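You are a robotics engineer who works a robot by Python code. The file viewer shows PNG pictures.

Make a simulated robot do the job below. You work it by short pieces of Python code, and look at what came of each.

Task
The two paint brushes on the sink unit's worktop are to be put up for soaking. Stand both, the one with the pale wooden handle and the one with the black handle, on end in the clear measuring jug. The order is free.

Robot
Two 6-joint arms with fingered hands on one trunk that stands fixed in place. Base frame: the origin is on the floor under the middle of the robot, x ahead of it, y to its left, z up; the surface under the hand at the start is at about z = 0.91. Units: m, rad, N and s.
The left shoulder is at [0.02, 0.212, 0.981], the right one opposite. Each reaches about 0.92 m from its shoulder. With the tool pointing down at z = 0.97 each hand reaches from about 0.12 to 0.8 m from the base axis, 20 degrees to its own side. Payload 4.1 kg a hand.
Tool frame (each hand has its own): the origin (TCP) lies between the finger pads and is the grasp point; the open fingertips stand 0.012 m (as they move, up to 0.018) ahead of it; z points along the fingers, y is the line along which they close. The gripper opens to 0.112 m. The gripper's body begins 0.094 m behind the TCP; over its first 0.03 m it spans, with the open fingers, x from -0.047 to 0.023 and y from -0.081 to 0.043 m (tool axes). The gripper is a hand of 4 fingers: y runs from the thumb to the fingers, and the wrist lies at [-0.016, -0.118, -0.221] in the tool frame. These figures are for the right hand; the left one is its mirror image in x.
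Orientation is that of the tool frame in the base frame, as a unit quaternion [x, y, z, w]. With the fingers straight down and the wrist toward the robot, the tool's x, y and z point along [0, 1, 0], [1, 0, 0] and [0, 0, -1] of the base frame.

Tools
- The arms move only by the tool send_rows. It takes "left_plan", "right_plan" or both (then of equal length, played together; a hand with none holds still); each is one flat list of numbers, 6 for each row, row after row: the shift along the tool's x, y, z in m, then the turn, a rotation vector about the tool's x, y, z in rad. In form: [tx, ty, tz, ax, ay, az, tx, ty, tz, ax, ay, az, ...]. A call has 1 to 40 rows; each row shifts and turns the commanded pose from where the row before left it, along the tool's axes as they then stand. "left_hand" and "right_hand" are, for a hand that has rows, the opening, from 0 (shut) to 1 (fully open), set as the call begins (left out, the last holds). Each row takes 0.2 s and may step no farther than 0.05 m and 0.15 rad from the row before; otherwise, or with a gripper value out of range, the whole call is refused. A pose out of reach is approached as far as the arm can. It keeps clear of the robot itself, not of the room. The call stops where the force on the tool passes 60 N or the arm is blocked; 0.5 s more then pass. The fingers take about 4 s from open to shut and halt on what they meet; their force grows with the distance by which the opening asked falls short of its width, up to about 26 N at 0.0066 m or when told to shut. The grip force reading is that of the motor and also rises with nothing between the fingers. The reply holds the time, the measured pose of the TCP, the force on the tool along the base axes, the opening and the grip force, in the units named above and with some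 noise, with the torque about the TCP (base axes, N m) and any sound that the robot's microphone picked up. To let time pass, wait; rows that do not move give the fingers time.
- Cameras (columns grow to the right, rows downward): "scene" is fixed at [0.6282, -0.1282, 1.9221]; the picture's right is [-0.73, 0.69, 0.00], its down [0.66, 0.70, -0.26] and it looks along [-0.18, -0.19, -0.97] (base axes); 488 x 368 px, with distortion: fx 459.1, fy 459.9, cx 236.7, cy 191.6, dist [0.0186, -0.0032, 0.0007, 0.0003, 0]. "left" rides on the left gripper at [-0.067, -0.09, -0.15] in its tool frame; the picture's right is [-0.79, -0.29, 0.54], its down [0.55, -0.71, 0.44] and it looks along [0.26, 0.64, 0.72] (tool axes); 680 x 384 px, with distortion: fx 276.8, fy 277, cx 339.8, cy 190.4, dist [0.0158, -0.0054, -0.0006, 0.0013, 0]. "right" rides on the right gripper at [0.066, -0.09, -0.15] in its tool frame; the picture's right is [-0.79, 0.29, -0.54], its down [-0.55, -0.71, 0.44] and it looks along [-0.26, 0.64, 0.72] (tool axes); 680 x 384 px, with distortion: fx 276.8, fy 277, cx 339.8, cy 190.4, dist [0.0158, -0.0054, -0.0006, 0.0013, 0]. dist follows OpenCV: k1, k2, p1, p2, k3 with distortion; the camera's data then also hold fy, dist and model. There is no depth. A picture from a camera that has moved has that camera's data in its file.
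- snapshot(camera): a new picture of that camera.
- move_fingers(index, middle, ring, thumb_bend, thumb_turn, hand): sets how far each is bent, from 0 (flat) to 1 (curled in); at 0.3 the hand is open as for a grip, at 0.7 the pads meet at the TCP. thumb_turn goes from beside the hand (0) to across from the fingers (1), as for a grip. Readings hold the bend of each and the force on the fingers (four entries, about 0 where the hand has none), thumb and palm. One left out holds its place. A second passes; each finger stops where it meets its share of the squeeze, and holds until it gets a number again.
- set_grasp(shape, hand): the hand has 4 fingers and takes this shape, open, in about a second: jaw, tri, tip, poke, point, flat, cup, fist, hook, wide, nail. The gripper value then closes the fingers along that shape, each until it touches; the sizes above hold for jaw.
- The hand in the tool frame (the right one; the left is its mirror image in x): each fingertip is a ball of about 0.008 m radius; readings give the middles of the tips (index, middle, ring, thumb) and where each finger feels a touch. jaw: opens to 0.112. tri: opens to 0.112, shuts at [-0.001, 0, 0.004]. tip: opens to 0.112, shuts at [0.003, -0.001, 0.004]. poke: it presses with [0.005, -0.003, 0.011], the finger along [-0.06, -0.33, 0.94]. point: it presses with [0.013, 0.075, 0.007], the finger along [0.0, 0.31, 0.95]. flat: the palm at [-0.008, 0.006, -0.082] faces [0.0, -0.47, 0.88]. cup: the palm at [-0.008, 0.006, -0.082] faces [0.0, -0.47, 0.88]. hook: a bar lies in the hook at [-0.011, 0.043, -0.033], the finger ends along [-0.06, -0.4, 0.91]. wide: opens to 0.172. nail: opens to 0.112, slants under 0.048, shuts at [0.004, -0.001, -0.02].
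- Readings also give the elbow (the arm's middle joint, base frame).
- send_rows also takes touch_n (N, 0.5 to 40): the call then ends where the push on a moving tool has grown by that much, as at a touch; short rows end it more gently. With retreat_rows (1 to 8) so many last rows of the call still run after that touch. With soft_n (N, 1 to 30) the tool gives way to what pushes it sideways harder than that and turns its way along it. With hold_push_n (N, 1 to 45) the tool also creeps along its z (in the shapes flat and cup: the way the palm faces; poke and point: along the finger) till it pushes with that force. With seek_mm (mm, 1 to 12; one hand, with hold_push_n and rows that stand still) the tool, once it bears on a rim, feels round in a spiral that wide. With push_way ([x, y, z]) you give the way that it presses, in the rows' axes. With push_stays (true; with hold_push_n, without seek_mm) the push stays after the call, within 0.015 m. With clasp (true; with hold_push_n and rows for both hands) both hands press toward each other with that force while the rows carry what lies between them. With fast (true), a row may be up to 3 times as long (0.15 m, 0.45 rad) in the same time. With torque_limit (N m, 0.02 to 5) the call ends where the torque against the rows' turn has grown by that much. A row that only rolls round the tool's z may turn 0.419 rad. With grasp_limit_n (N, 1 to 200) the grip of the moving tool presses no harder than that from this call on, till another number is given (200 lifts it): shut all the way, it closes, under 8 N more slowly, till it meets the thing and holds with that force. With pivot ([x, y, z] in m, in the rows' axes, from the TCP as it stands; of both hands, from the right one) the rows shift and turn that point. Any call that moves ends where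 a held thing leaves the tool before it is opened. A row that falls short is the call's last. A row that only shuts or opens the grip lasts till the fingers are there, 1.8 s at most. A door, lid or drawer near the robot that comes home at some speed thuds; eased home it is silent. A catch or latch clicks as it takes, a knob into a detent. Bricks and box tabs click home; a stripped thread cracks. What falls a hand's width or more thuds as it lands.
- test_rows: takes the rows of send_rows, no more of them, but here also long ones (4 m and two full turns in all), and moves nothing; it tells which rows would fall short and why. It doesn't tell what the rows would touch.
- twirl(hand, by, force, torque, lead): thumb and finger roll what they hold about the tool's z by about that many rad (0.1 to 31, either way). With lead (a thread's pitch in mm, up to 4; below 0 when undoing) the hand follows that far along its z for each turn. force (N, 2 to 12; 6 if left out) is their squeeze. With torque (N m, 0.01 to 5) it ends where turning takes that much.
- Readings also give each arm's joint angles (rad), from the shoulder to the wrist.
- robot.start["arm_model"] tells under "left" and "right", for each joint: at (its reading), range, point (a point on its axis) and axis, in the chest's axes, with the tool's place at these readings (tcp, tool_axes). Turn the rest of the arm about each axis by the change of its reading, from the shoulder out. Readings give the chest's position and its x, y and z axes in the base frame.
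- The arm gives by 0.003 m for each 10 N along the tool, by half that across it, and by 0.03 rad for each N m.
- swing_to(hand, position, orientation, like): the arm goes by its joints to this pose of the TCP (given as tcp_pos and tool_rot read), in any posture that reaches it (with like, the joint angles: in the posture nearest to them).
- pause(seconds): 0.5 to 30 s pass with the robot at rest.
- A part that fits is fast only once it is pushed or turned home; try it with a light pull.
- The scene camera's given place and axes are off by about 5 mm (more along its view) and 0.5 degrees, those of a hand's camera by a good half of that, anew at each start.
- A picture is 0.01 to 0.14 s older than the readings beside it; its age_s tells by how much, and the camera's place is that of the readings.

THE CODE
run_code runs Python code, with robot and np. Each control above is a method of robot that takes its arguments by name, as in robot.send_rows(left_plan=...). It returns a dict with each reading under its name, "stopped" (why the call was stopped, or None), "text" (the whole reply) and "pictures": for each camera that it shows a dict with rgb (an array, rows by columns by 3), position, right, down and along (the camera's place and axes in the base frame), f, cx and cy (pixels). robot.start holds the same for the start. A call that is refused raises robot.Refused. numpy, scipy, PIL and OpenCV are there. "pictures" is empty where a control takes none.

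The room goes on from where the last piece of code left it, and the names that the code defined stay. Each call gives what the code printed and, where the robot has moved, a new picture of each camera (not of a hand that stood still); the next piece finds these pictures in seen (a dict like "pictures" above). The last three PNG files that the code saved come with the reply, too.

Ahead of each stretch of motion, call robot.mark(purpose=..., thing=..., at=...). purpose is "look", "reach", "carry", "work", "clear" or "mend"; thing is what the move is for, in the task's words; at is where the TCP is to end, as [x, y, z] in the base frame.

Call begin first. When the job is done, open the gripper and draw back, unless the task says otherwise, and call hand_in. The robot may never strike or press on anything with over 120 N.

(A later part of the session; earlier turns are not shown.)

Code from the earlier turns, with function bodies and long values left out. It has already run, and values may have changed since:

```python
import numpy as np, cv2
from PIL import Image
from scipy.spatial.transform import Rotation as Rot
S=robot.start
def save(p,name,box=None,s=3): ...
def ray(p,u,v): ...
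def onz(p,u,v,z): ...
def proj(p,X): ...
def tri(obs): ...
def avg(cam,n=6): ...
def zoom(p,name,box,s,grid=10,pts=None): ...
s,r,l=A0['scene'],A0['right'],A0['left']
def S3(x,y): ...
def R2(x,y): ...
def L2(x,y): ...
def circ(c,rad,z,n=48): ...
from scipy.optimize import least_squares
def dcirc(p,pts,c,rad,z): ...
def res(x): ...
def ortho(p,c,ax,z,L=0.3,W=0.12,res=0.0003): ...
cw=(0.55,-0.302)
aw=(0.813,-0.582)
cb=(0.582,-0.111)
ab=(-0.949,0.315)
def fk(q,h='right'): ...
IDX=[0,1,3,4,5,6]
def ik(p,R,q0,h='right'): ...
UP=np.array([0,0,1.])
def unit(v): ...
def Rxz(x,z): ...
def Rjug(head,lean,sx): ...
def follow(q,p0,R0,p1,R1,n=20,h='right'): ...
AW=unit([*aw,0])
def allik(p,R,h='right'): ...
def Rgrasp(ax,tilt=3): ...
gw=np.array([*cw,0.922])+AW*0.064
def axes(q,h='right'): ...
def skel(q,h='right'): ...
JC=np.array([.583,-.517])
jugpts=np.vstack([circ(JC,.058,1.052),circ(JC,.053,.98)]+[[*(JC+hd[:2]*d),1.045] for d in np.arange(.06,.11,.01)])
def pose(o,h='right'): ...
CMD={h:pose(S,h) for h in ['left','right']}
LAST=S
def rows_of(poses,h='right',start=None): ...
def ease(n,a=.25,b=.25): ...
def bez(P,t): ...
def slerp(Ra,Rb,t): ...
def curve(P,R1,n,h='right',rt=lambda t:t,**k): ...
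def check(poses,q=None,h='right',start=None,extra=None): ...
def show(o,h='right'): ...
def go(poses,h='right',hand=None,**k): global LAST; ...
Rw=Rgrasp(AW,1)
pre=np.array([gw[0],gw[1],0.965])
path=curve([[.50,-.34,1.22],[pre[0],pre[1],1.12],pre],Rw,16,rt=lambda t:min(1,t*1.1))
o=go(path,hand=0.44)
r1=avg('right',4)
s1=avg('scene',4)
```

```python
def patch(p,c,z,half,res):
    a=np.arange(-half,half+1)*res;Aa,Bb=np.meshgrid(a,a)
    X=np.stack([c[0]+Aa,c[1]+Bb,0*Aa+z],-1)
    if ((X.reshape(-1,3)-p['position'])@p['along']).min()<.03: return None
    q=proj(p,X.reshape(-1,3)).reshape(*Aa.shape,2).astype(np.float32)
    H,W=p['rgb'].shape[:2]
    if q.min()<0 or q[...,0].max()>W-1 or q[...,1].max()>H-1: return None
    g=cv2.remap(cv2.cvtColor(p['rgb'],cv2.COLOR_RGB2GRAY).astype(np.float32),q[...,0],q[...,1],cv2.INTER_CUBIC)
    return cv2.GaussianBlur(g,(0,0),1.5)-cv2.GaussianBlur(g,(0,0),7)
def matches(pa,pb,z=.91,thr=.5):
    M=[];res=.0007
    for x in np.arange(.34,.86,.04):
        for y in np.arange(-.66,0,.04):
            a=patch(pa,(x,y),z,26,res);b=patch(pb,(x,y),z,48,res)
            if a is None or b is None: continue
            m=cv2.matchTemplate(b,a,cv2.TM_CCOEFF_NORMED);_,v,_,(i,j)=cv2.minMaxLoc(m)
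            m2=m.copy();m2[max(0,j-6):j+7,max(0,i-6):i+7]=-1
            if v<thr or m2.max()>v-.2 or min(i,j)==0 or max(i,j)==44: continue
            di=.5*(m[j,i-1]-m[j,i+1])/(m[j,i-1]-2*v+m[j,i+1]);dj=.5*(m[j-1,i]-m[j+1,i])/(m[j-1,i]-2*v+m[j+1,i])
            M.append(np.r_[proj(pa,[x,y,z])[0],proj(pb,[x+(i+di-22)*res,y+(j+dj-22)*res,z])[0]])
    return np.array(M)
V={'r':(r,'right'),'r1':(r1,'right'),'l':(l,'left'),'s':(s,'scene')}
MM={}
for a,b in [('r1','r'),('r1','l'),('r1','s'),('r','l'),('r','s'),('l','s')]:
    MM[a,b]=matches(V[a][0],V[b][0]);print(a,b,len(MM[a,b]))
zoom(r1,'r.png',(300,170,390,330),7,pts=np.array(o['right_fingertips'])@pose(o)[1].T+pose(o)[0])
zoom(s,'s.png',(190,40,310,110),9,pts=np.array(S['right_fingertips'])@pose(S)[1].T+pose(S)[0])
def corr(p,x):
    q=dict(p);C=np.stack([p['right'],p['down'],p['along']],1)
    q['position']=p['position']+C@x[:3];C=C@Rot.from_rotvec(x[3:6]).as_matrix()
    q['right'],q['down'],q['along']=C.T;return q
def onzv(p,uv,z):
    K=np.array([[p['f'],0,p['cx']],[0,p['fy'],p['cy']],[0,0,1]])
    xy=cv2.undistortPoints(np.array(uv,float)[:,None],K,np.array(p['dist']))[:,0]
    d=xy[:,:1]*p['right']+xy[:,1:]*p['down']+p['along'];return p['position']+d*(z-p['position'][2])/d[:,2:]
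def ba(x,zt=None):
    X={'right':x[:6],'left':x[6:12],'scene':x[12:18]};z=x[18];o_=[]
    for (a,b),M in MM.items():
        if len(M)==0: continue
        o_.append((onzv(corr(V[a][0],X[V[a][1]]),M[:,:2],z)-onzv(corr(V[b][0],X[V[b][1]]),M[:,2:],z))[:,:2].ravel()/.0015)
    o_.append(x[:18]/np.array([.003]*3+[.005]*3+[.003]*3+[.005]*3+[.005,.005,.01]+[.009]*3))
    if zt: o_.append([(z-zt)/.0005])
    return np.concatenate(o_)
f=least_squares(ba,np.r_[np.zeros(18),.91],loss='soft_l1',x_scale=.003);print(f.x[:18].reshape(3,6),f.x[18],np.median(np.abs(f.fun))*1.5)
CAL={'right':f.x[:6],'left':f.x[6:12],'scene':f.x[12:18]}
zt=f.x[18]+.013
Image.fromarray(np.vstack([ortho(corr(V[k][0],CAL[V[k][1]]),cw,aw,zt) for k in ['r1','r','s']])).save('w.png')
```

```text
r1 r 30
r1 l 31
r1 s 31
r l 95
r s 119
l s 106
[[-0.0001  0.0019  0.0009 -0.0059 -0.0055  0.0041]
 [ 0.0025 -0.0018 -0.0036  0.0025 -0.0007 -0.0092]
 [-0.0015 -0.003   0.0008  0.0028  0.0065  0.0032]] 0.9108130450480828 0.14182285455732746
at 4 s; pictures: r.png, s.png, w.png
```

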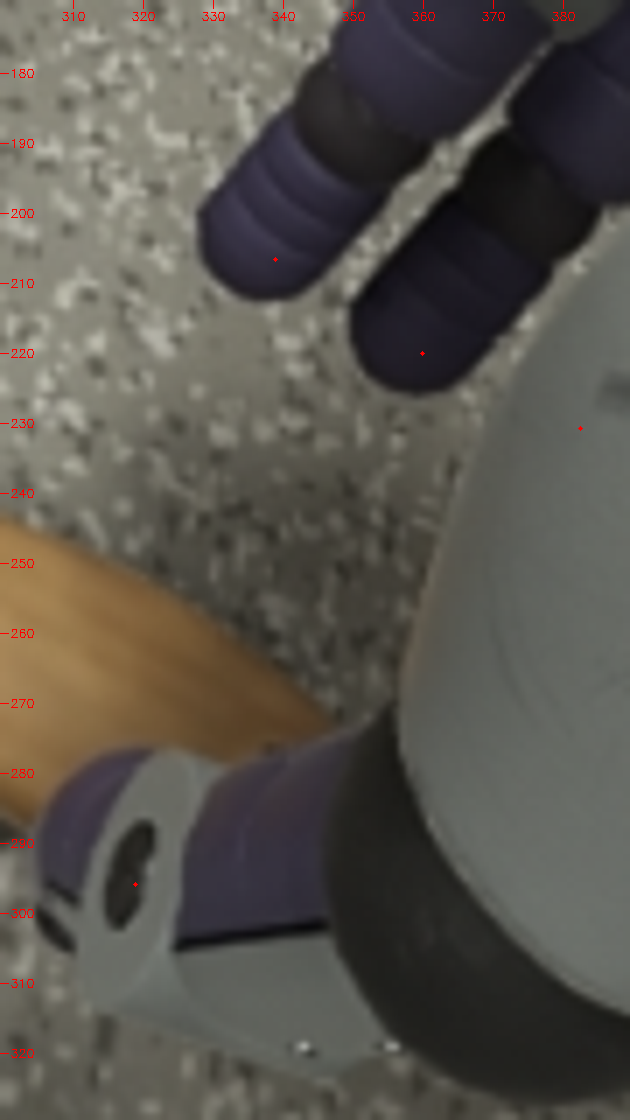

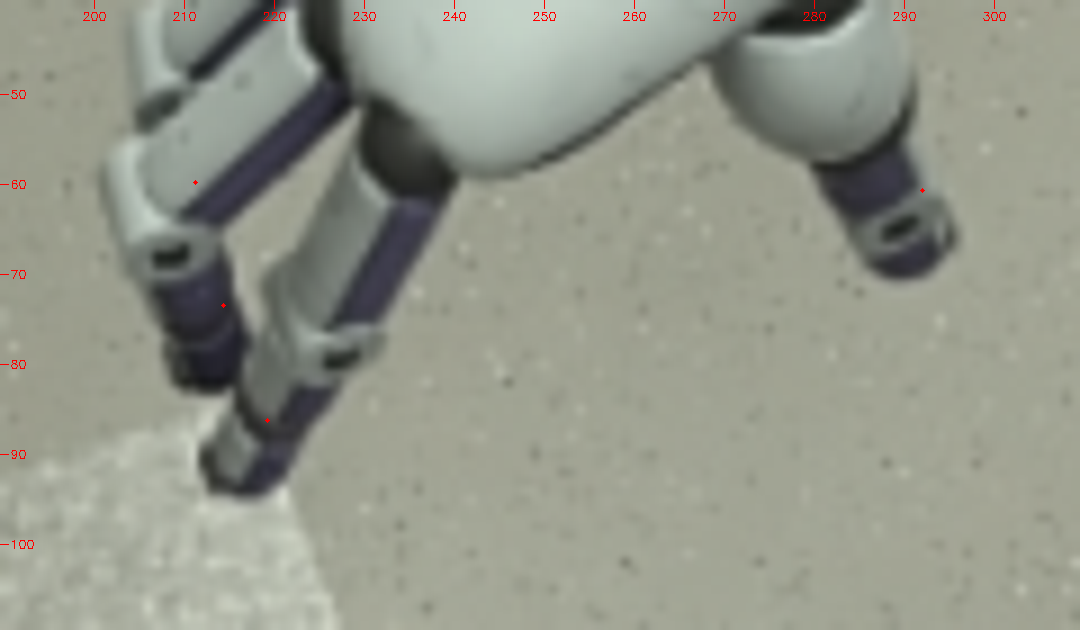

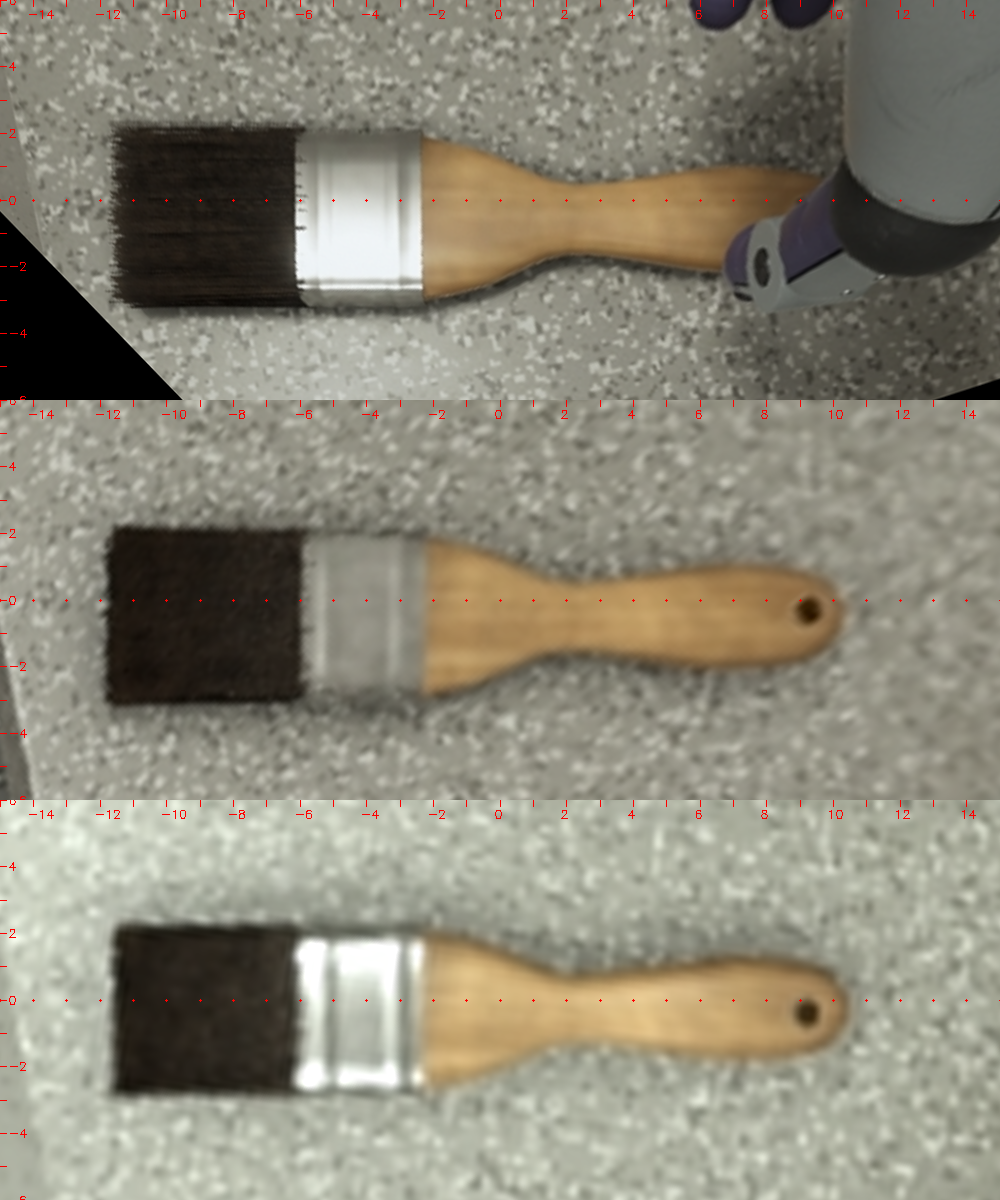

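```python
o1=o
def tipsw(o,h='right'): p,R=pose(o,h);return np.array(o[h+'_fingertips'])@R.T+p
KP=[('r1',tipsw(o1)[0],(338.3,202)),('r1',tipsw(o1)[1],(359.6,215.5)),('s',tipsw(S)[0],(216.8,89.5)),('s',tipsw(S)[1],(212.5,78)),('r',tipsw(S)[0],(346.6,171.8)),('r',tipsw(S)[1],(368,186.8))]
def ba2(x,zt=None):
    X={'right':x[:6],'left':x[6:12],'scene':x[12:18]}
    return np.r_[ba(x,zt),np.concatenate([(proj(corr(V[k][0],X[V[k][1]]),P)[0]-uv)/.6 for k,P,uv in KP])]
f=least_squares(ba2,f.x,loss='soft_l1',x_scale=.003);print(f.x[:18].reshape(3,6),f.x[18],f.fun[-12:]*.6)
XB=f.x
CAL={'right':f.x[:6],'left':f.x[6:12],'scene':f.x[12:18]}
def C(k): return corr(V[k][0],CAL[V[k][1]])
ZT=f.x[18]
def resj(x):
    c=x[:2];rb,rt,zt=x[2:];z0=ZT;s,r,l=C('s'),C('r'),C('l');o=[]
    o+=dcirc(s,[(120,163),(115,174),(117,186),(134,156.5),(145,159),(157,178),(152,189),(143,195)],c,rb,z0+.003)
    o+=dcirc(r,[(270,183),(272,194),(281,203),(294,207),(304,204)],c,rb,z0)
    o+=dcirc(l,[(446,66),(456,69),(467,67.5),(479,60),(487,50),(489,42)],c,rb,z0)
    o+=dcirc(s,[(100,136.5),(92,153),(94,168),(140,175),(144,169.5),(149,148),(139,133)],c,rt,zt)
    o+=dcirc(r,[(304,166),(292,143),(295,154),(318,176),(330,178),(302,126),(314,125)],c,rt,zt)
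    o+=dcirc(l,[(448,10.5),(422,14),(417.5,6),(430,16)],c,rt,zt)
    return np.array(o)
fj=least_squares(resj,[.58,-.515,.048,.058,1.05],loss='soft_l1',diff_step=1e-3);print(fj.x,fj.fun.round(1))
print('handle out',tri([(C('s'),130,202),(C('r'),273,124),(C('l'),409,28)]),tri([(C('s'),131,194),(C('r'),283,129)]))
print('hole',tri([(C('s'),*S3(494,715)[1:]),(C('r'),*R2(475,329)[1:]),(C('l'),*L2(899,223)[1:])]))
Image.fromarray(np.vstack([ortho(C(k),cw,aw,ZT+.009) for k in ['r1','r','s']])).save('w.png')
Image.fromarray(np.vstack([ortho(C(k),cb,ab,ZT+.009) for k in ['r1','l','s']])).save('b.png')
```

```text
[[ 0.0012  0.0014 -0.001  -0.0062 -0.0049  0.0058]
 [ 0.0008 -0.0026 -0.0055  0.0033 -0.0002 -0.0077]
 [-0.0029 -0.0038 -0.0024  0.0027  0.0078  0.0049]] 0.912954069282674 [ 0.344   0.8721  0.0208  0.7118  0.2327  0.7472 -0.4734 -0.4722 -1.0299 -0.2805  1.3308 -0.577 ]
[ 0.5749 -0.5147  0.0477  0.0577  1.0571] [0.3 0.2 0.3 0.1 0.9 1.  1.1 0.7 1.1 0.2 0.  0.1 0.1 1.2 0.7 0.2 0.3 0.4 1.  0.7 0.1 0.2 0.3 0.5 0.1 0.1 0.2 0.8 0.6 0.2 1.4 0.2 0.9 0.4 0.  0.8 0.4]
handle out (array([ 0.6206, -0.4333,  1.0455]), [0.0039, 0.0056, 0.0065]) (array([ 0.6122, -0.4454,  1.0431]), [0.0014, 0.0014])
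hole (array([ 0.622 , -0.3589,  0.9276]), [0.0002, 0.0008, 0.0009])
at 4 s; pictures: w.png, b.png
```

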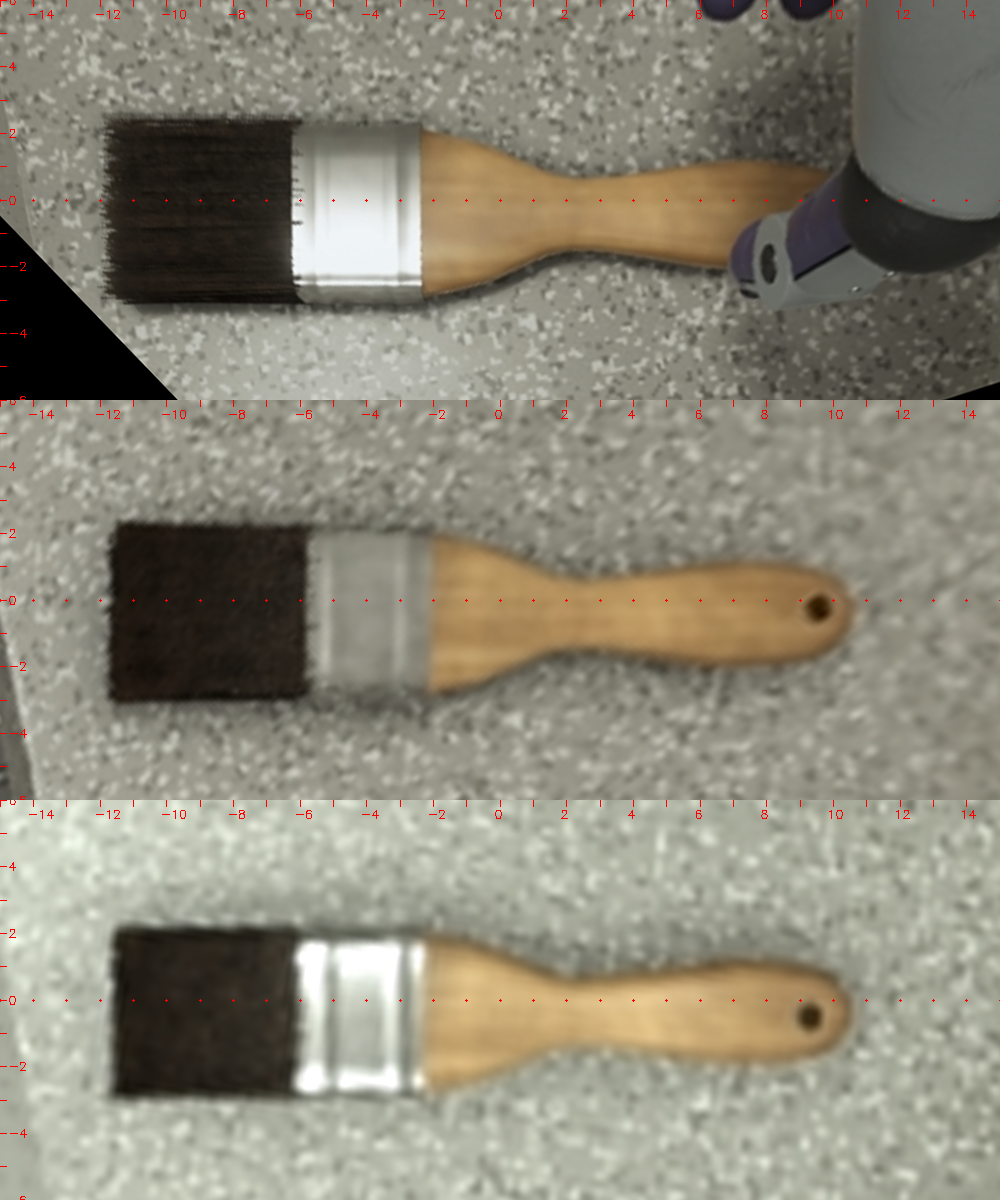

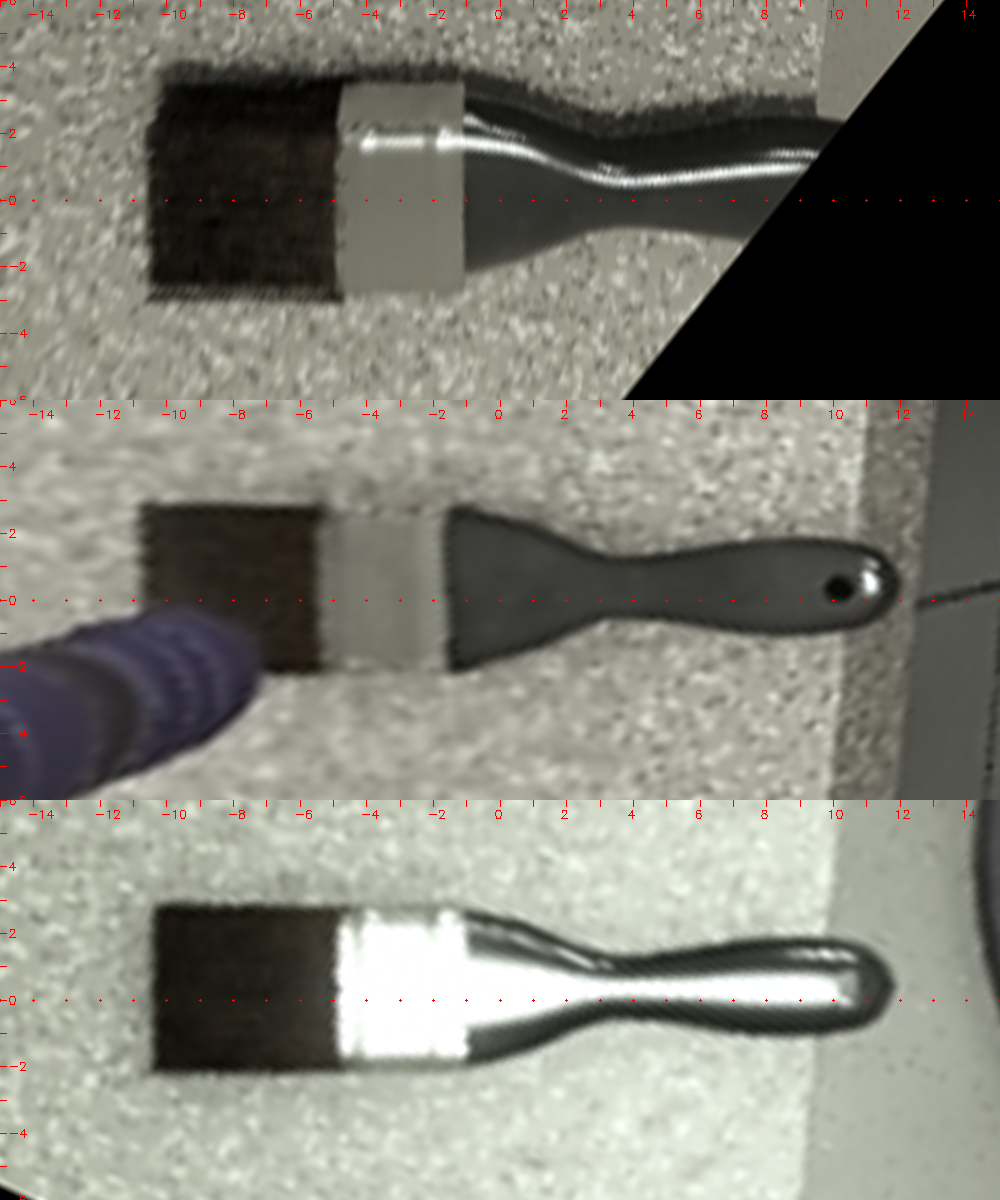

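```python
JC=fj.x[:2].copy();ZR=fj.x[4]
jugpts=np.vstack([circ(JC,.058,ZR),circ(JC,.053,.985)]+[[*(JC+unit([.48,.88])*d),1.048] for d in np.arange(.06,.105,.01)])
gw=np.array([*cw,0.9245])+AW*0.058-0.004*np.cross(UP,AW)-np.array([.0004,.0008,0])
path=[(pre+(np.array([gw[0],gw[1],.945])-pre)*t,Rw) for t in (.25,.5,.75,1)]+[(np.array([gw[0],gw[1],z]),Rw) for z in (.94,.935,.931,.928,.926,.924,.9225,.921,.9195)]
check(path[-3:-2])
robot.mark(purpose="reach",thing="paint brush with the pale wooden handle",at=gw.tolist())
o=go(path,touch_n=2.0)
```

```text
[ 0.594 -0.34   0.922] [ 0.2   0.69  1.06  0.29  1.11 -1.3 ] e0.000 step 0.043 0.000 flange 0.054 
t 6.5 stopped stopped in row 12 (right hand): the force on the tool changed by as much as was asked; the commanded pose now lies on the row's line, as far along as the tool got
  right_tcp_pos [0.5947, -0.3385, 0.9228]
  right_tool_rot [0.305, 0.952, 0.002, -0.008]
  right_contact_force [0.5, -0.7, 1.7]
  right_torque [0.05, -0.06, 0.01]
  right_grip_width 0.0486
  right_gripper_force 0.1
  right_shape jaw
  right_bend [0.52, 0.53, 0.52, 0.52, 1.0]
  right_finger forces [0.1, 1.7, 0.0, 0.0, 0.1, 0.0]
  right_fingertips [[0.0087, 0.032, 0.0036], [-0.0112, 0.0327, 0.0039], [-0.0312, 0.0342, 0.0009], [0.0003, -0.0332, 0.0031]]
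  right_touch [None, [-0.0163, 0.0331, 0.0129], None, None]
  right_joint angles [0.194, 0.688, 0.0, 1.058, 0.29, 1.105, -1.295]
  right_elbow [0.2794, -0.3507, 1.2117]
  right joints allow a turn about the tool's z of [0.698, -0.524]
  off [0.0003 0.0013 0.0033] [-0.0014 -0.0002  0.0012]
at 7 s; pictures: scene, right
```

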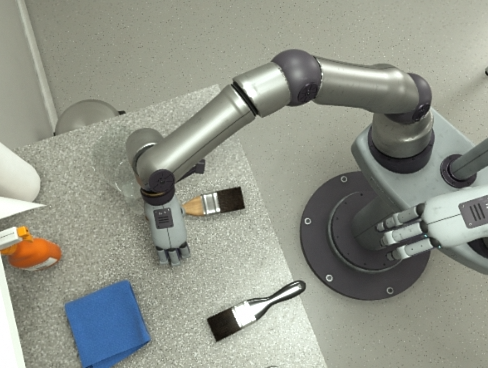

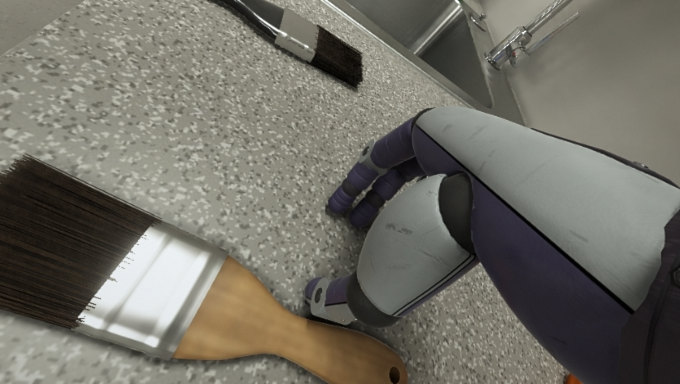

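```python
print(o['text'][-300:])
o2=o
r2=avg('right',4);s2=avg('scene',6);l2=avg('left',4)
V['r2']=(r2,'right');V['s2']=(s2,'scene');V['l2']=(l2,'left')
MM['r2','r']=matches(r2,r);print(len(MM['r2','r']))
f=least_squares(lambda x:ba2(x,0.910),XB,loss='soft_l1',x_scale=.003);print(f.x[:18].reshape(3,6),f.x[18],f.fun[-12:]*.6)
XB=f.x;CAL={'right':f.x[:6],'left':f.x[6:12],'scene':f.x[12:18]};ZT=0.910
fj=least_squares(resj,fj.x,loss='soft_l1',diff_step=1e-3);print(fj.x)
cw2=np.array([*cw,0])-0.06*np.cross(UP,AW)+0.02*AW
Image.fromarray(np.vstack([ortho(C(k),cw2,aw,ZT+.012) for k in ['r2','l2','s2']])).save('w.png')
save(l2,'l.png',box=(340,0,600,200),s=5)
zoom(C('s2'),'s.png',(80,100,260,280),6,pts=np.vstack([circ(fj.x[:2],fj.x[3],fj.x[4]),circ(fj.x[:2],fj.x[2],ZT)]))
```

```text
he tool's z of: [0.698, -0.524]
chest position: [0.0007, -0.0005, 0.9808]
chest axes: [[1.0, 0.0, 0.0], [0.0, 1.0, 0.0], [0.0, 0.0, 1.0]]
stopped in row 12 (right hand): the force on the tool changed by as much as was asked; the commanded pose now lies on the row's line, as far along as the tool got
22
[[ 0.0016  0.0022  0.     -0.004  -0.0072  0.0038]
 [ 0.0021 -0.0023 -0.0057  0.0015 -0.0018 -0.0097]
 [-0.0025 -0.0042 -0.0025  0.0017  0.0073  0.0019]] 0.9114695686167338 [ 0.4614  0.3862  0.2333  0.3724  0.5367  0.5041 -0.1307 -0.7352 -0.7778 -0.8067  1.6787 -0.9556]
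[ 0.5762 -0.5149  0.0475  0.0579  1.0553]
at 7 s; pictures: w.png, l.png, s.png
```

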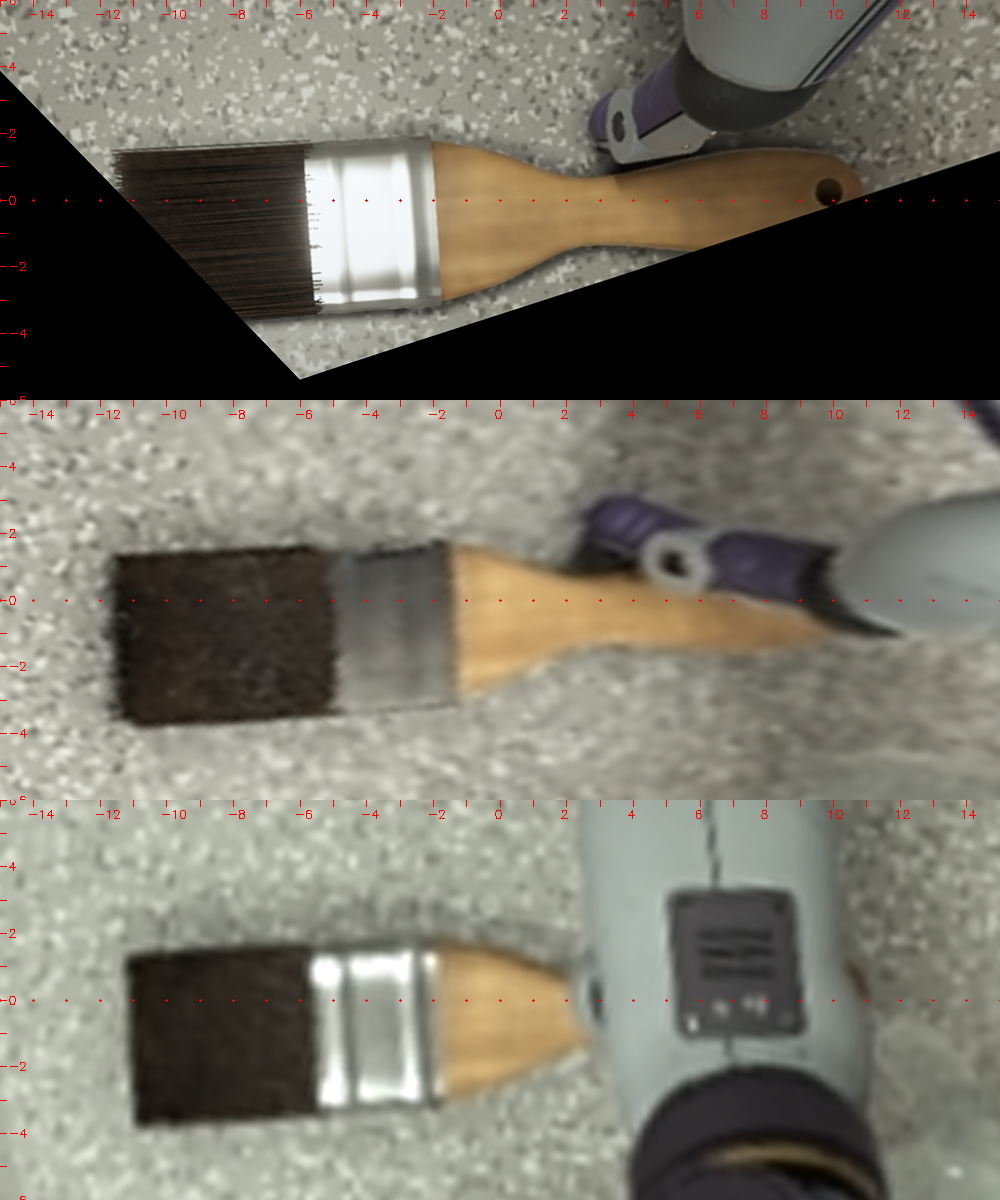

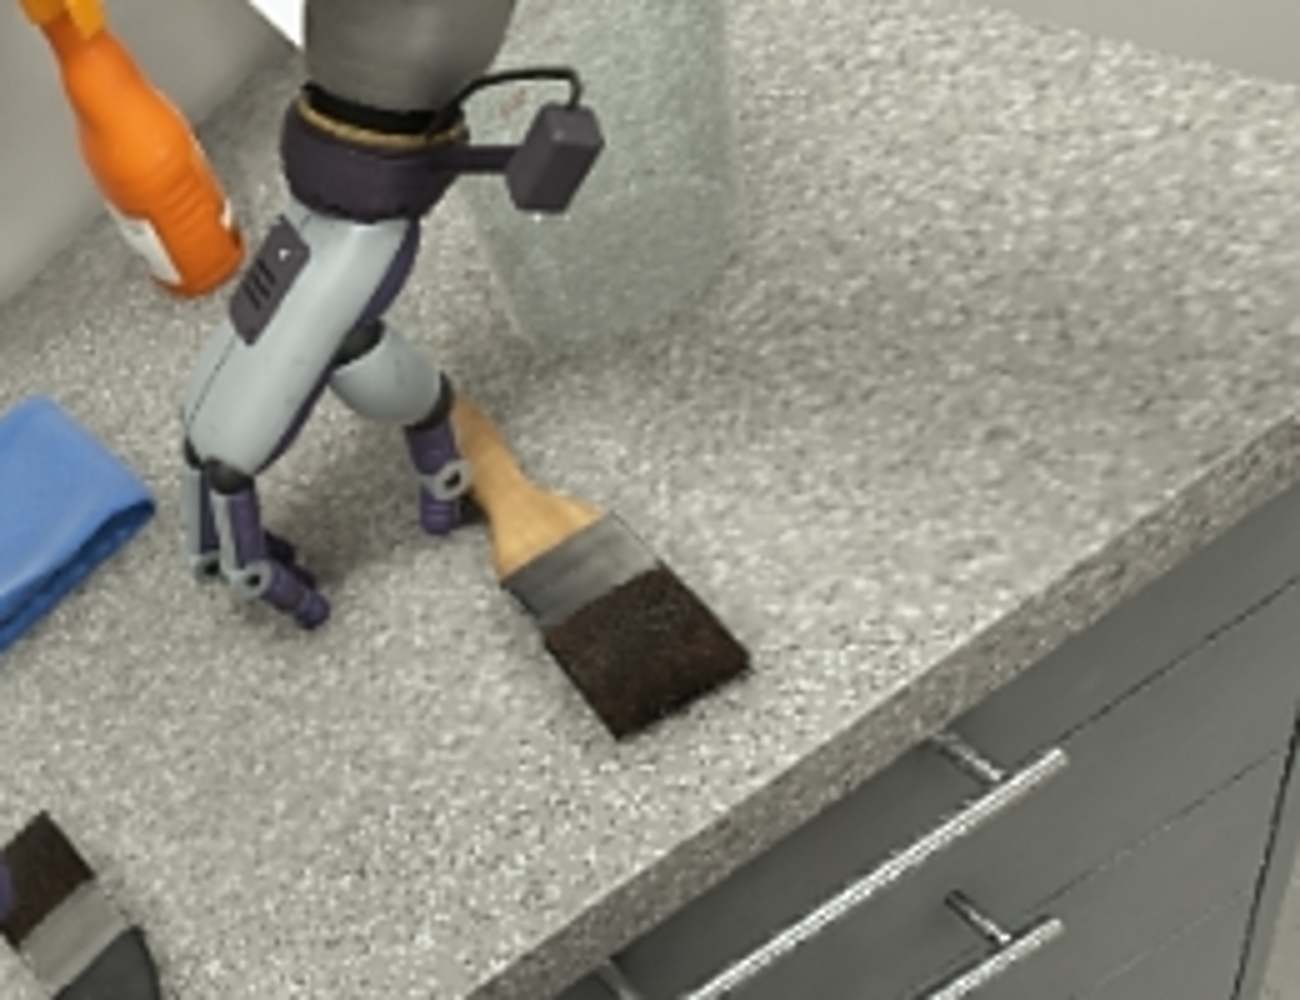

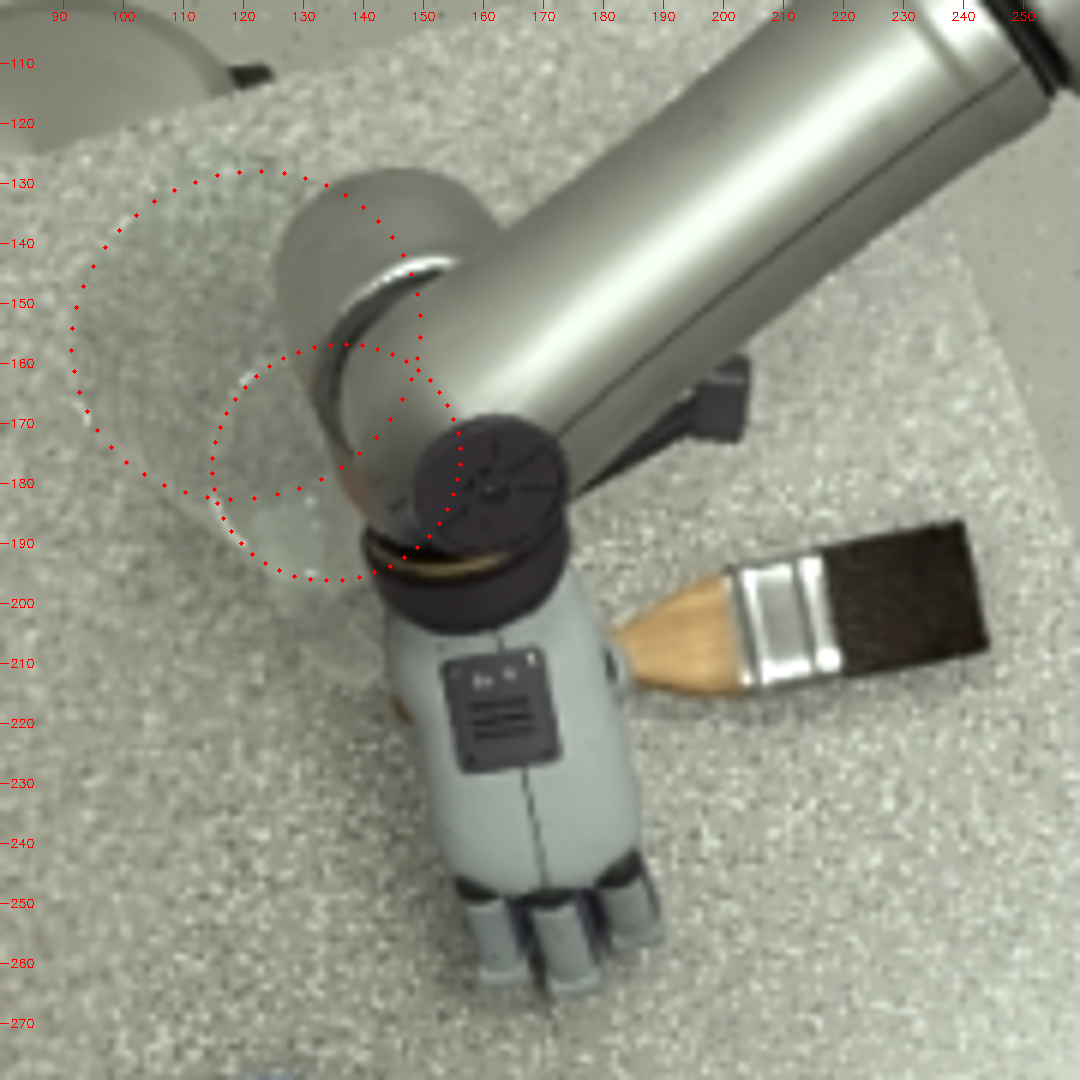

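```python
JC=fj.x[:2].copy();ZR=fj.x[4]
jugpts=np.vstack([circ(JC,.058,ZR),circ(JC,.053,.985)]+[[*(JC+unit([.48,.88])*d),1.048] for d in np.arange(.06,.105,.01)])
NW=np.cross(UP,AW)
tip2=cw2-0.112*AW-0.0118*NW; end2=cw2+0.109*AW+0.0025*NW
AW2=unit(end2-tip2);NW2=np.cross(UP,AW2);print(tip2,end2,AW2)
CMD['right']=(np.array([gw[0],gw[1],.9225]),Rw)
Rw2=Rgrasp(AW2,1)
gf=tip2+0.078*AW2+[0,0,.9235]-np.array([.0003,.001,0])
p=CMD['right'][0]
path=curve([p+[0,0,.04]+.008*NW,p+[0,0,.05],gf+[0,0,.055],gf+[0,0,.045],gf+[0,0,.025],gf],Rw2,14,a=.1,b=.35)
check(path,extra=lambda p,R,q:((p+R@[0,-.043,.003]-tip2)@np.stack([AW2,NW2,UP],1)).round(3))
```

```text
[ 0.4334 -0.3068  0.    ] [ 0.6214 -0.4238  0.    ] [ 0.849  -0.5284  0.    ]
[ 0.595 -0.338  0.932] [ 0.19  0.69  1.03  0.29  1.13 -1.28] e0.000 step 0.010 0.003 flange 0.062 [0.151 0.016 0.929]
[ 0.593 -0.338  0.947] [ 0.18  0.67  1.01  0.28  1.16 -1.27] e0.000 step 0.015 0.005 palm 0.071 [0.149 0.015 0.944]
[ 0.585 -0.338  0.957] [ 0.18  0.64  1.03  0.28  1.17 -1.27] e0.000 step 0.013 0.006 palm 0.076 [0.143 0.01  0.954]
[ 0.572 -0.34   0.964] [ 0.18  0.6   1.09  0.28  1.17 -1.28] e0.000 step 0.015 0.006 palm 0.084 [0.133 0.002 0.961]
[ 0.555 -0.342  0.968] [ 0.19  0.55  1.16  0.29  1.15 -1.3 ] e0.000 step 0.017 0.006 palm 0.093 [ 0.12  -0.009  0.965]
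[ 0.538 -0.345  0.969] [ 0.2   0.5   1.24  0.3   1.13 -1.32] e0.000 step 0.017 0.006 palm 0.094 [ 0.107 -0.02   0.966]
[ 0.523 -0.346  0.967] [ 0.21  0.46  1.3   0.3   1.11 -1.35] e0.000 step 0.015 0.006 palm 0.096 [ 0.096 -0.029  0.964]
[ 0.512 -0.348  0.963] [ 0.22  0.44  1.36  0.31  1.09 -1.38] e0.000 step 0.012 0.006 palm 0.098 [ 0.087 -0.036  0.96 ]
[ 0.504 -0.349  0.957] [ 0.23  0.43  1.4   0.32  1.07 -1.4 ] e0.000 step 0.010 0.006 palm 0.100 [ 0.081 -0.041  0.954]
[ 0.501 -0.349  0.949] [ 0.24  0.43  1.42  0.33  1.05 -1.42] e0.000 step 0.009 0.005 flange 0.097 [ 0.079 -0.043  0.946]
[ 0.5   -0.349  0.94 ] [ 0.25  0.43  1.44  0.33  1.03 -1.45] e0.000 step 0.009 0.005 flange 0.092 [ 0.078 -0.044  0.937]
[ 0.499 -0.349  0.931] [ 0.26  0.44  1.45  0.34  1.02 -1.46] e0.000 step 0.008 0.004 flange 0.088 [ 0.078 -0.044  0.928]
[ 0.499 -0.349  0.926] [ 0.26  0.45  1.46  0.34  1.01 -1.48] e0.000 step 0.006 0.003 flange 0.086 [ 0.078 -0.044  0.923]
[ 0.499 -0.349  0.924] [ 0.26  0.45  1.46  0.34  1.   -1.48] e0.000 step 0.002 0.001 flange 0.085 [ 0.078 -0.044  0.921]
at 7 s; pictures: none, as the robot has not moved
```

```python
robot.mark(purpose="mend",thing="paint brush with the pale wooden handle",at=gf.tolist())
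o=go(path,hand=0.625)
```

```text
t 9.6 stopped None
  right_tcp_pos [0.4992, -0.3498, 0.9246]
  right_tool_rot [0.275, 0.962, 0.004, -0.009]
  right_contact_force [-0.3, -0.8, -0.3]
  right_torque [0.01, 0.01, 0.0]
  right_grip_width 0.0689
  right_gripper_force 0.1
  right_shape jaw
  right_bend [0.45, 0.45, 0.45, 0.45, 0.99]
  right_finger forces [0.0, 0.1, 0.0, 0.1, 0.1, 0.0]
  right_fingertips [[0.0104, 0.043, 0.004], [-0.0115, 0.0432, 0.0051], [-0.0322, 0.0427, 0.0011], [0.0002, -0.0442, 0.003]]
  right_joint angles [0.264, 0.454, 0.0, 1.452, 0.346, 1.012, -1.482]
  right_elbow [0.2084, -0.3674, 1.2589]
  right joints allow a turn about the tool's z of [0.698, -1.396]
  off [-0.0001 -0.0008  0.0011] [ 0.0034  0.0003 -0.0002]
at 10 s; pictures: scene, right
```

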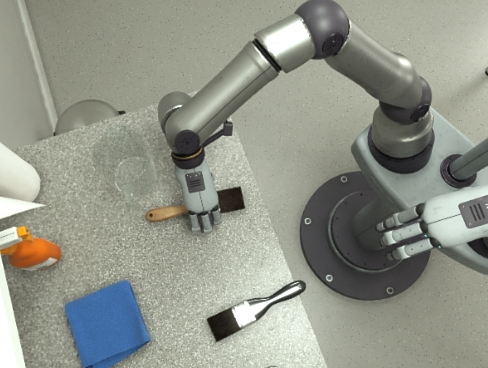

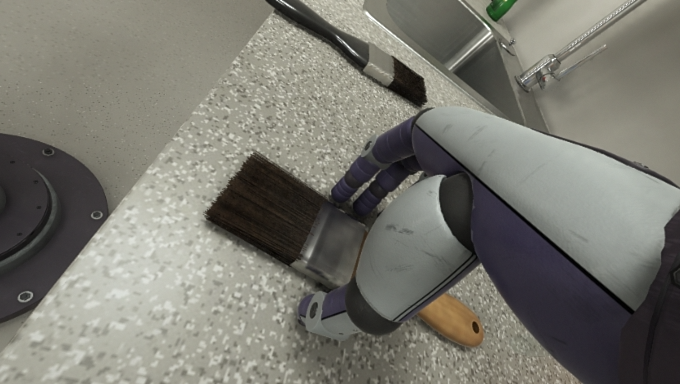

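```python
gf2=gf+0.068*NW2-0.022*AW2
robot.mark(purpose="mend",thing="paint brush with the pale wooden handle",at=gf2.tolist())
o=go([CMD['right']],hand=0,grasp_limit_n=10)
if 0.04<o['right_grip_width']<0.056 and o['right_finger forces'][4]>3:
    o=go(curve([gf+[0,0,.005],gf2+[0,0,.005],gf2],Rw2,8))
```

```text
t 11.3 stopped None
  right_tcp_pos [0.4992, -0.3497, 0.9245]
  right_tool_rot [0.275, 0.962, 0.004, -0.009]
  right_contact_force [1.1, 0.1, -0.4]
  right_mean force [-0.08, 0.05, -0.05]
  right_torque [-0.03, -0.02, 0.0]
  right_grip_width 0.0459
  right_gripper_force 9.9
  right_shape jaw
  right_bend [0.54, 0.54, 0.58, 0.54, 1.0]
  right_finger forces [5.1, 3.3, 1.4, 0.0, 9.9, 0.0]
  right_fingertips [[0.0085, 0.0298, 0.0032], [-0.0118, 0.0301, 0.0056], [-0.0308, 0.0255, 0.0002], [-0.0009, -0.0329, 0.0035]]
  right_touch [[0.0093, 0.0237, 0.0037], [-0.0109, 0.0245, 0.0053], [-0.0288, 0.0194, 0.0016], [-0.0003, -0.027, 0.0027]]
  right_joint angles [0.264, 0.454, 0.0, 1.452, 0.346, 1.012, -1.482]
  right_elbow [0.2084, -0.3674, 1.2589]
  right joints allow a turn about the tool's z of [0.698, -1.396]
  off [-0.0001 -0.0007  0.001 ] [ 0.0034  0.0003 -0.0002]
t 13.2 stopped None
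  right_tcp_pos [0.517, -0.2788, 0.9238]
  right_tool_rot [0.275, 0.962, 0.003, -0.009]
  right_contact_force [-0.1, 0.1, -0.2]
  right_torque [-0.05, -0.05, -0.03]
  right_grip_width 0.045
  right_gripper_force 10.4
  right_shape jaw
  right_bend [0.54, 0.54, 0.58, 0.54, 1.0]
  right_finger forces [5.0, 3.3, 1.7, 0.1, 9.5, 0.0]
  right_fingertips [[0.0091, 0.029, 0.0039], [-0.0118, 0.0301, 0.0056], [-0.0305, 0.0258, -0.0005], [-0.0009, -0.0329, 0.0035]]
  right_touch [[0.0086, 0.0252, 0.004], [-0.0107, 0.0243, 0.0055], [-0.0288, 0.0197, 0.0032], [-0.0008, -0.0278, 0.0031]]
  right_joint angles [0.113, 0.464, 0.0, 1.529, 0.326, 0.885, -1.354]
  right_elbow [0.2168, -0.3419, 1.2696]
  right joints allow a turn about the tool's z of [0.524, -1.396]
  off [0.0004 0.0009 0.0003] [ 0.0015  0.0008 -0.0002]
at 13 s; pictures: scene, right
```

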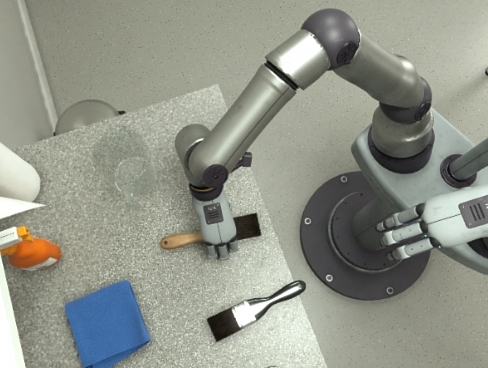

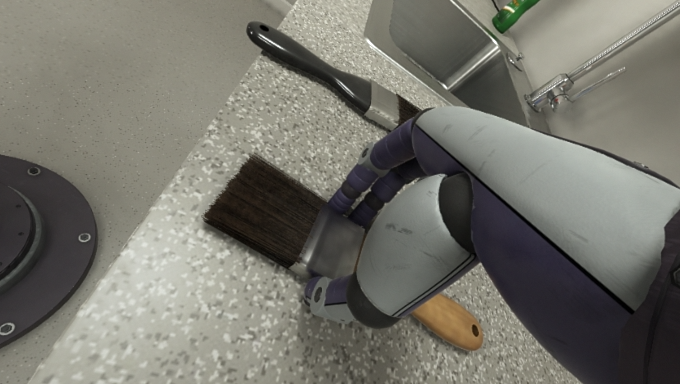

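```python
def cc(p,cam): return corr(p,CAL[cam])
c3=np.array(o['right_tcp_pos'])+0.033*AW2
Image.fromarray(np.vstack([ortho(cc(seen[k],k),c3,AW2,ZT+.012) for k in ['right','scene']])).save('w.png')
```

```text
at 13 s; pictures: w.png
```

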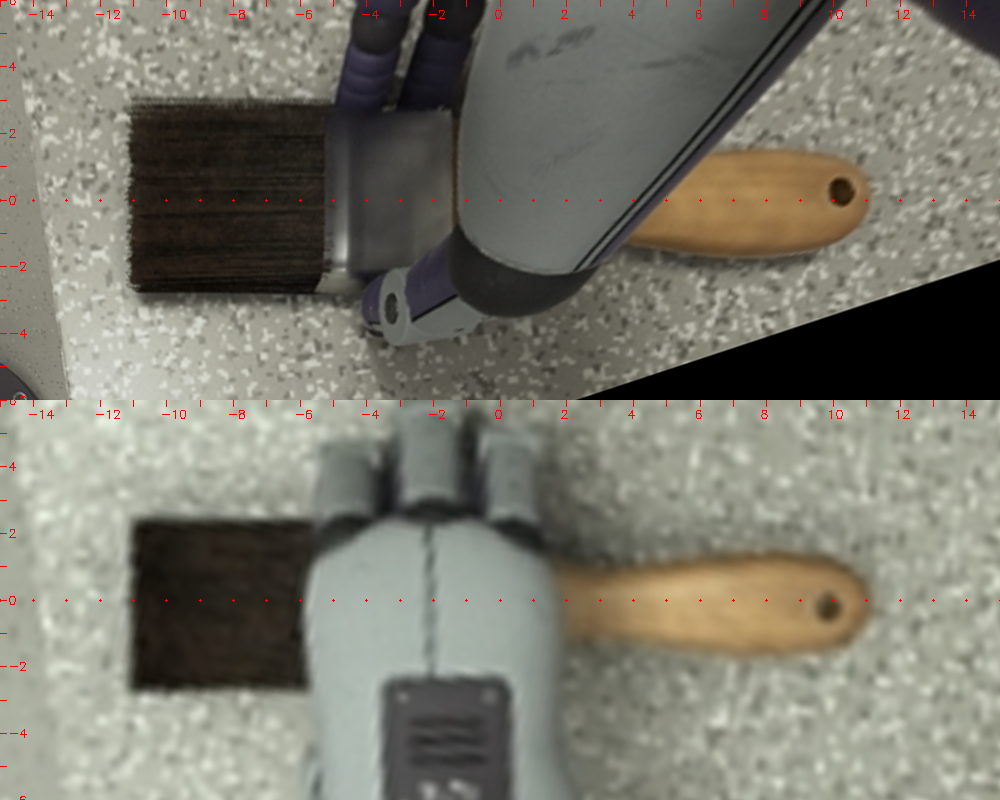

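```python
gh=gf2+0.097*AW2-0.001*NW2;gh[2]=0.9228
robot.mark(purpose="reach",thing="paint brush with the pale wooden handle",at=gh.tolist())
path=[CMD['right']]*2+curve([gf2+[0,0,.002],gh+[0,0,.003],gh],Rw2,9)
o=go(path,hand=0.52)
print({k:np.linalg.norm(jugpts-v,axis=1).min().round(3) for k,v in skel(o['right_joint angles']).items()})
```

```text
t 16.7 stopped None
  right_tcp_pos [0.5961, -0.3313, 0.9242]
  right_tool_rot [0.275, 0.962, 0.004, -0.009]
  right_contact_force [-0.3, -0.5, 0.1]
  right_torque [0.0, 0.01, -0.03]
  right_grip_width 0.0575
  right_gripper_force 0.0
  right_shape jaw
  right_bend [0.49, 0.49, 0.5, 0.51, 1.0]
  right_finger forces [0.0, 0.1, 0.0, 0.0, 0.1, 0.1]
  right_fingertips [[0.0095, 0.0373, 0.0039], [-0.0107, 0.0379, 0.0042], [-0.0318, 0.0366, 0.0], [0.0001, -0.0374, 0.0033]]
  right_joint angles [0.185, 0.721, 0.0, 0.993, 0.295, 1.173, -1.33]
  right_elbow [0.2875, -0.347, 1.201]
  right joints allow a turn about the tool's z of [0.698, -0.349]
  off [-0.0023  0.0005  0.0014] [ 0.0034  0.0003 -0.0002]
{'elbow': np.float64(0.313), 'fore': np.float64(0.247), 'fend': np.float64(0.142), 'wrist': np.float64(0.092), 'flange': np.float64(0.061), 'palm': np.float64(0.076), 'cam': np.float64(0.105), 'tcp': np.float64(0.145)}
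at 17 s; pictures: scene, right
```

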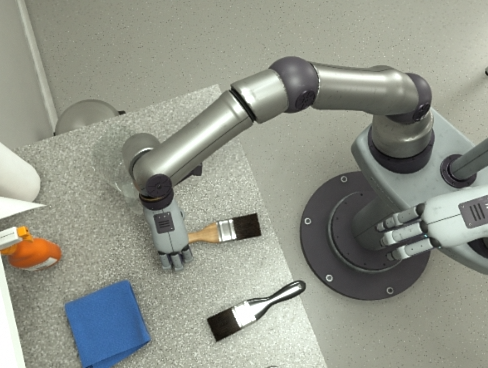

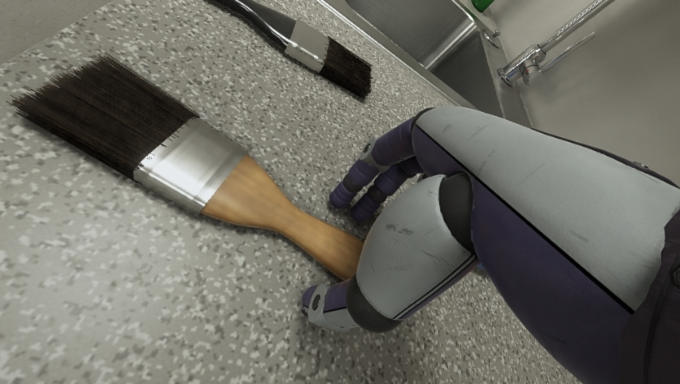

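```python
gh=gh+0.002*AW2-[0,0,.0008]
o=go([(gh,Rw2)]*7,hand=0,grasp_limit_n=20)
r3=seen['right'];o3=o
```

```text
t 18.6 stopped None
  right_tcp_pos [0.5994, -0.332, 0.9241]
  right_tool_rot [0.275, 0.962, 0.004, -0.009]
  right_contact_force [-0.2, 0.6, 0.7]
  right_mean force [0.03, 0.01, 0.21]
  right_torque [-0.04, -0.03, -0.02]
  right_grip_width 0.0259
  right_gripper_force 14.3
  right_shape jaw
  right_bend [0.63, 0.61, 0.65, 0.6, 1.0]
  right_finger forces [7.4, 2.7, 1.7, 0.1, 11.5, 0.0]
  right_fingertips [[0.0081, 0.0175, 0.0046], [-0.0113, 0.0206, 0.0039], [-0.0297, 0.0151, -0.0004], [0.0, -0.0205, 0.0027]]
  right_touch [[0.0077, 0.0128, 0.004], [-0.0105, 0.0135, 0.0034], [-0.0247, 0.0139, 0.002], [0.0001, -0.0146, 0.0029]]
  right_joint angles [0.185, 0.73, 0.0, 0.976, 0.295, 1.18, -1.33]
  right_elbow [0.2893, -0.3461, 1.1986]
  right joints allow a turn about the tool's z of [0.698, -0.349]
  off [-0.0007  0.0008  0.0021] [ 0.0034  0.0003 -0.0002]
at 19 s; pictures: scene, right
```

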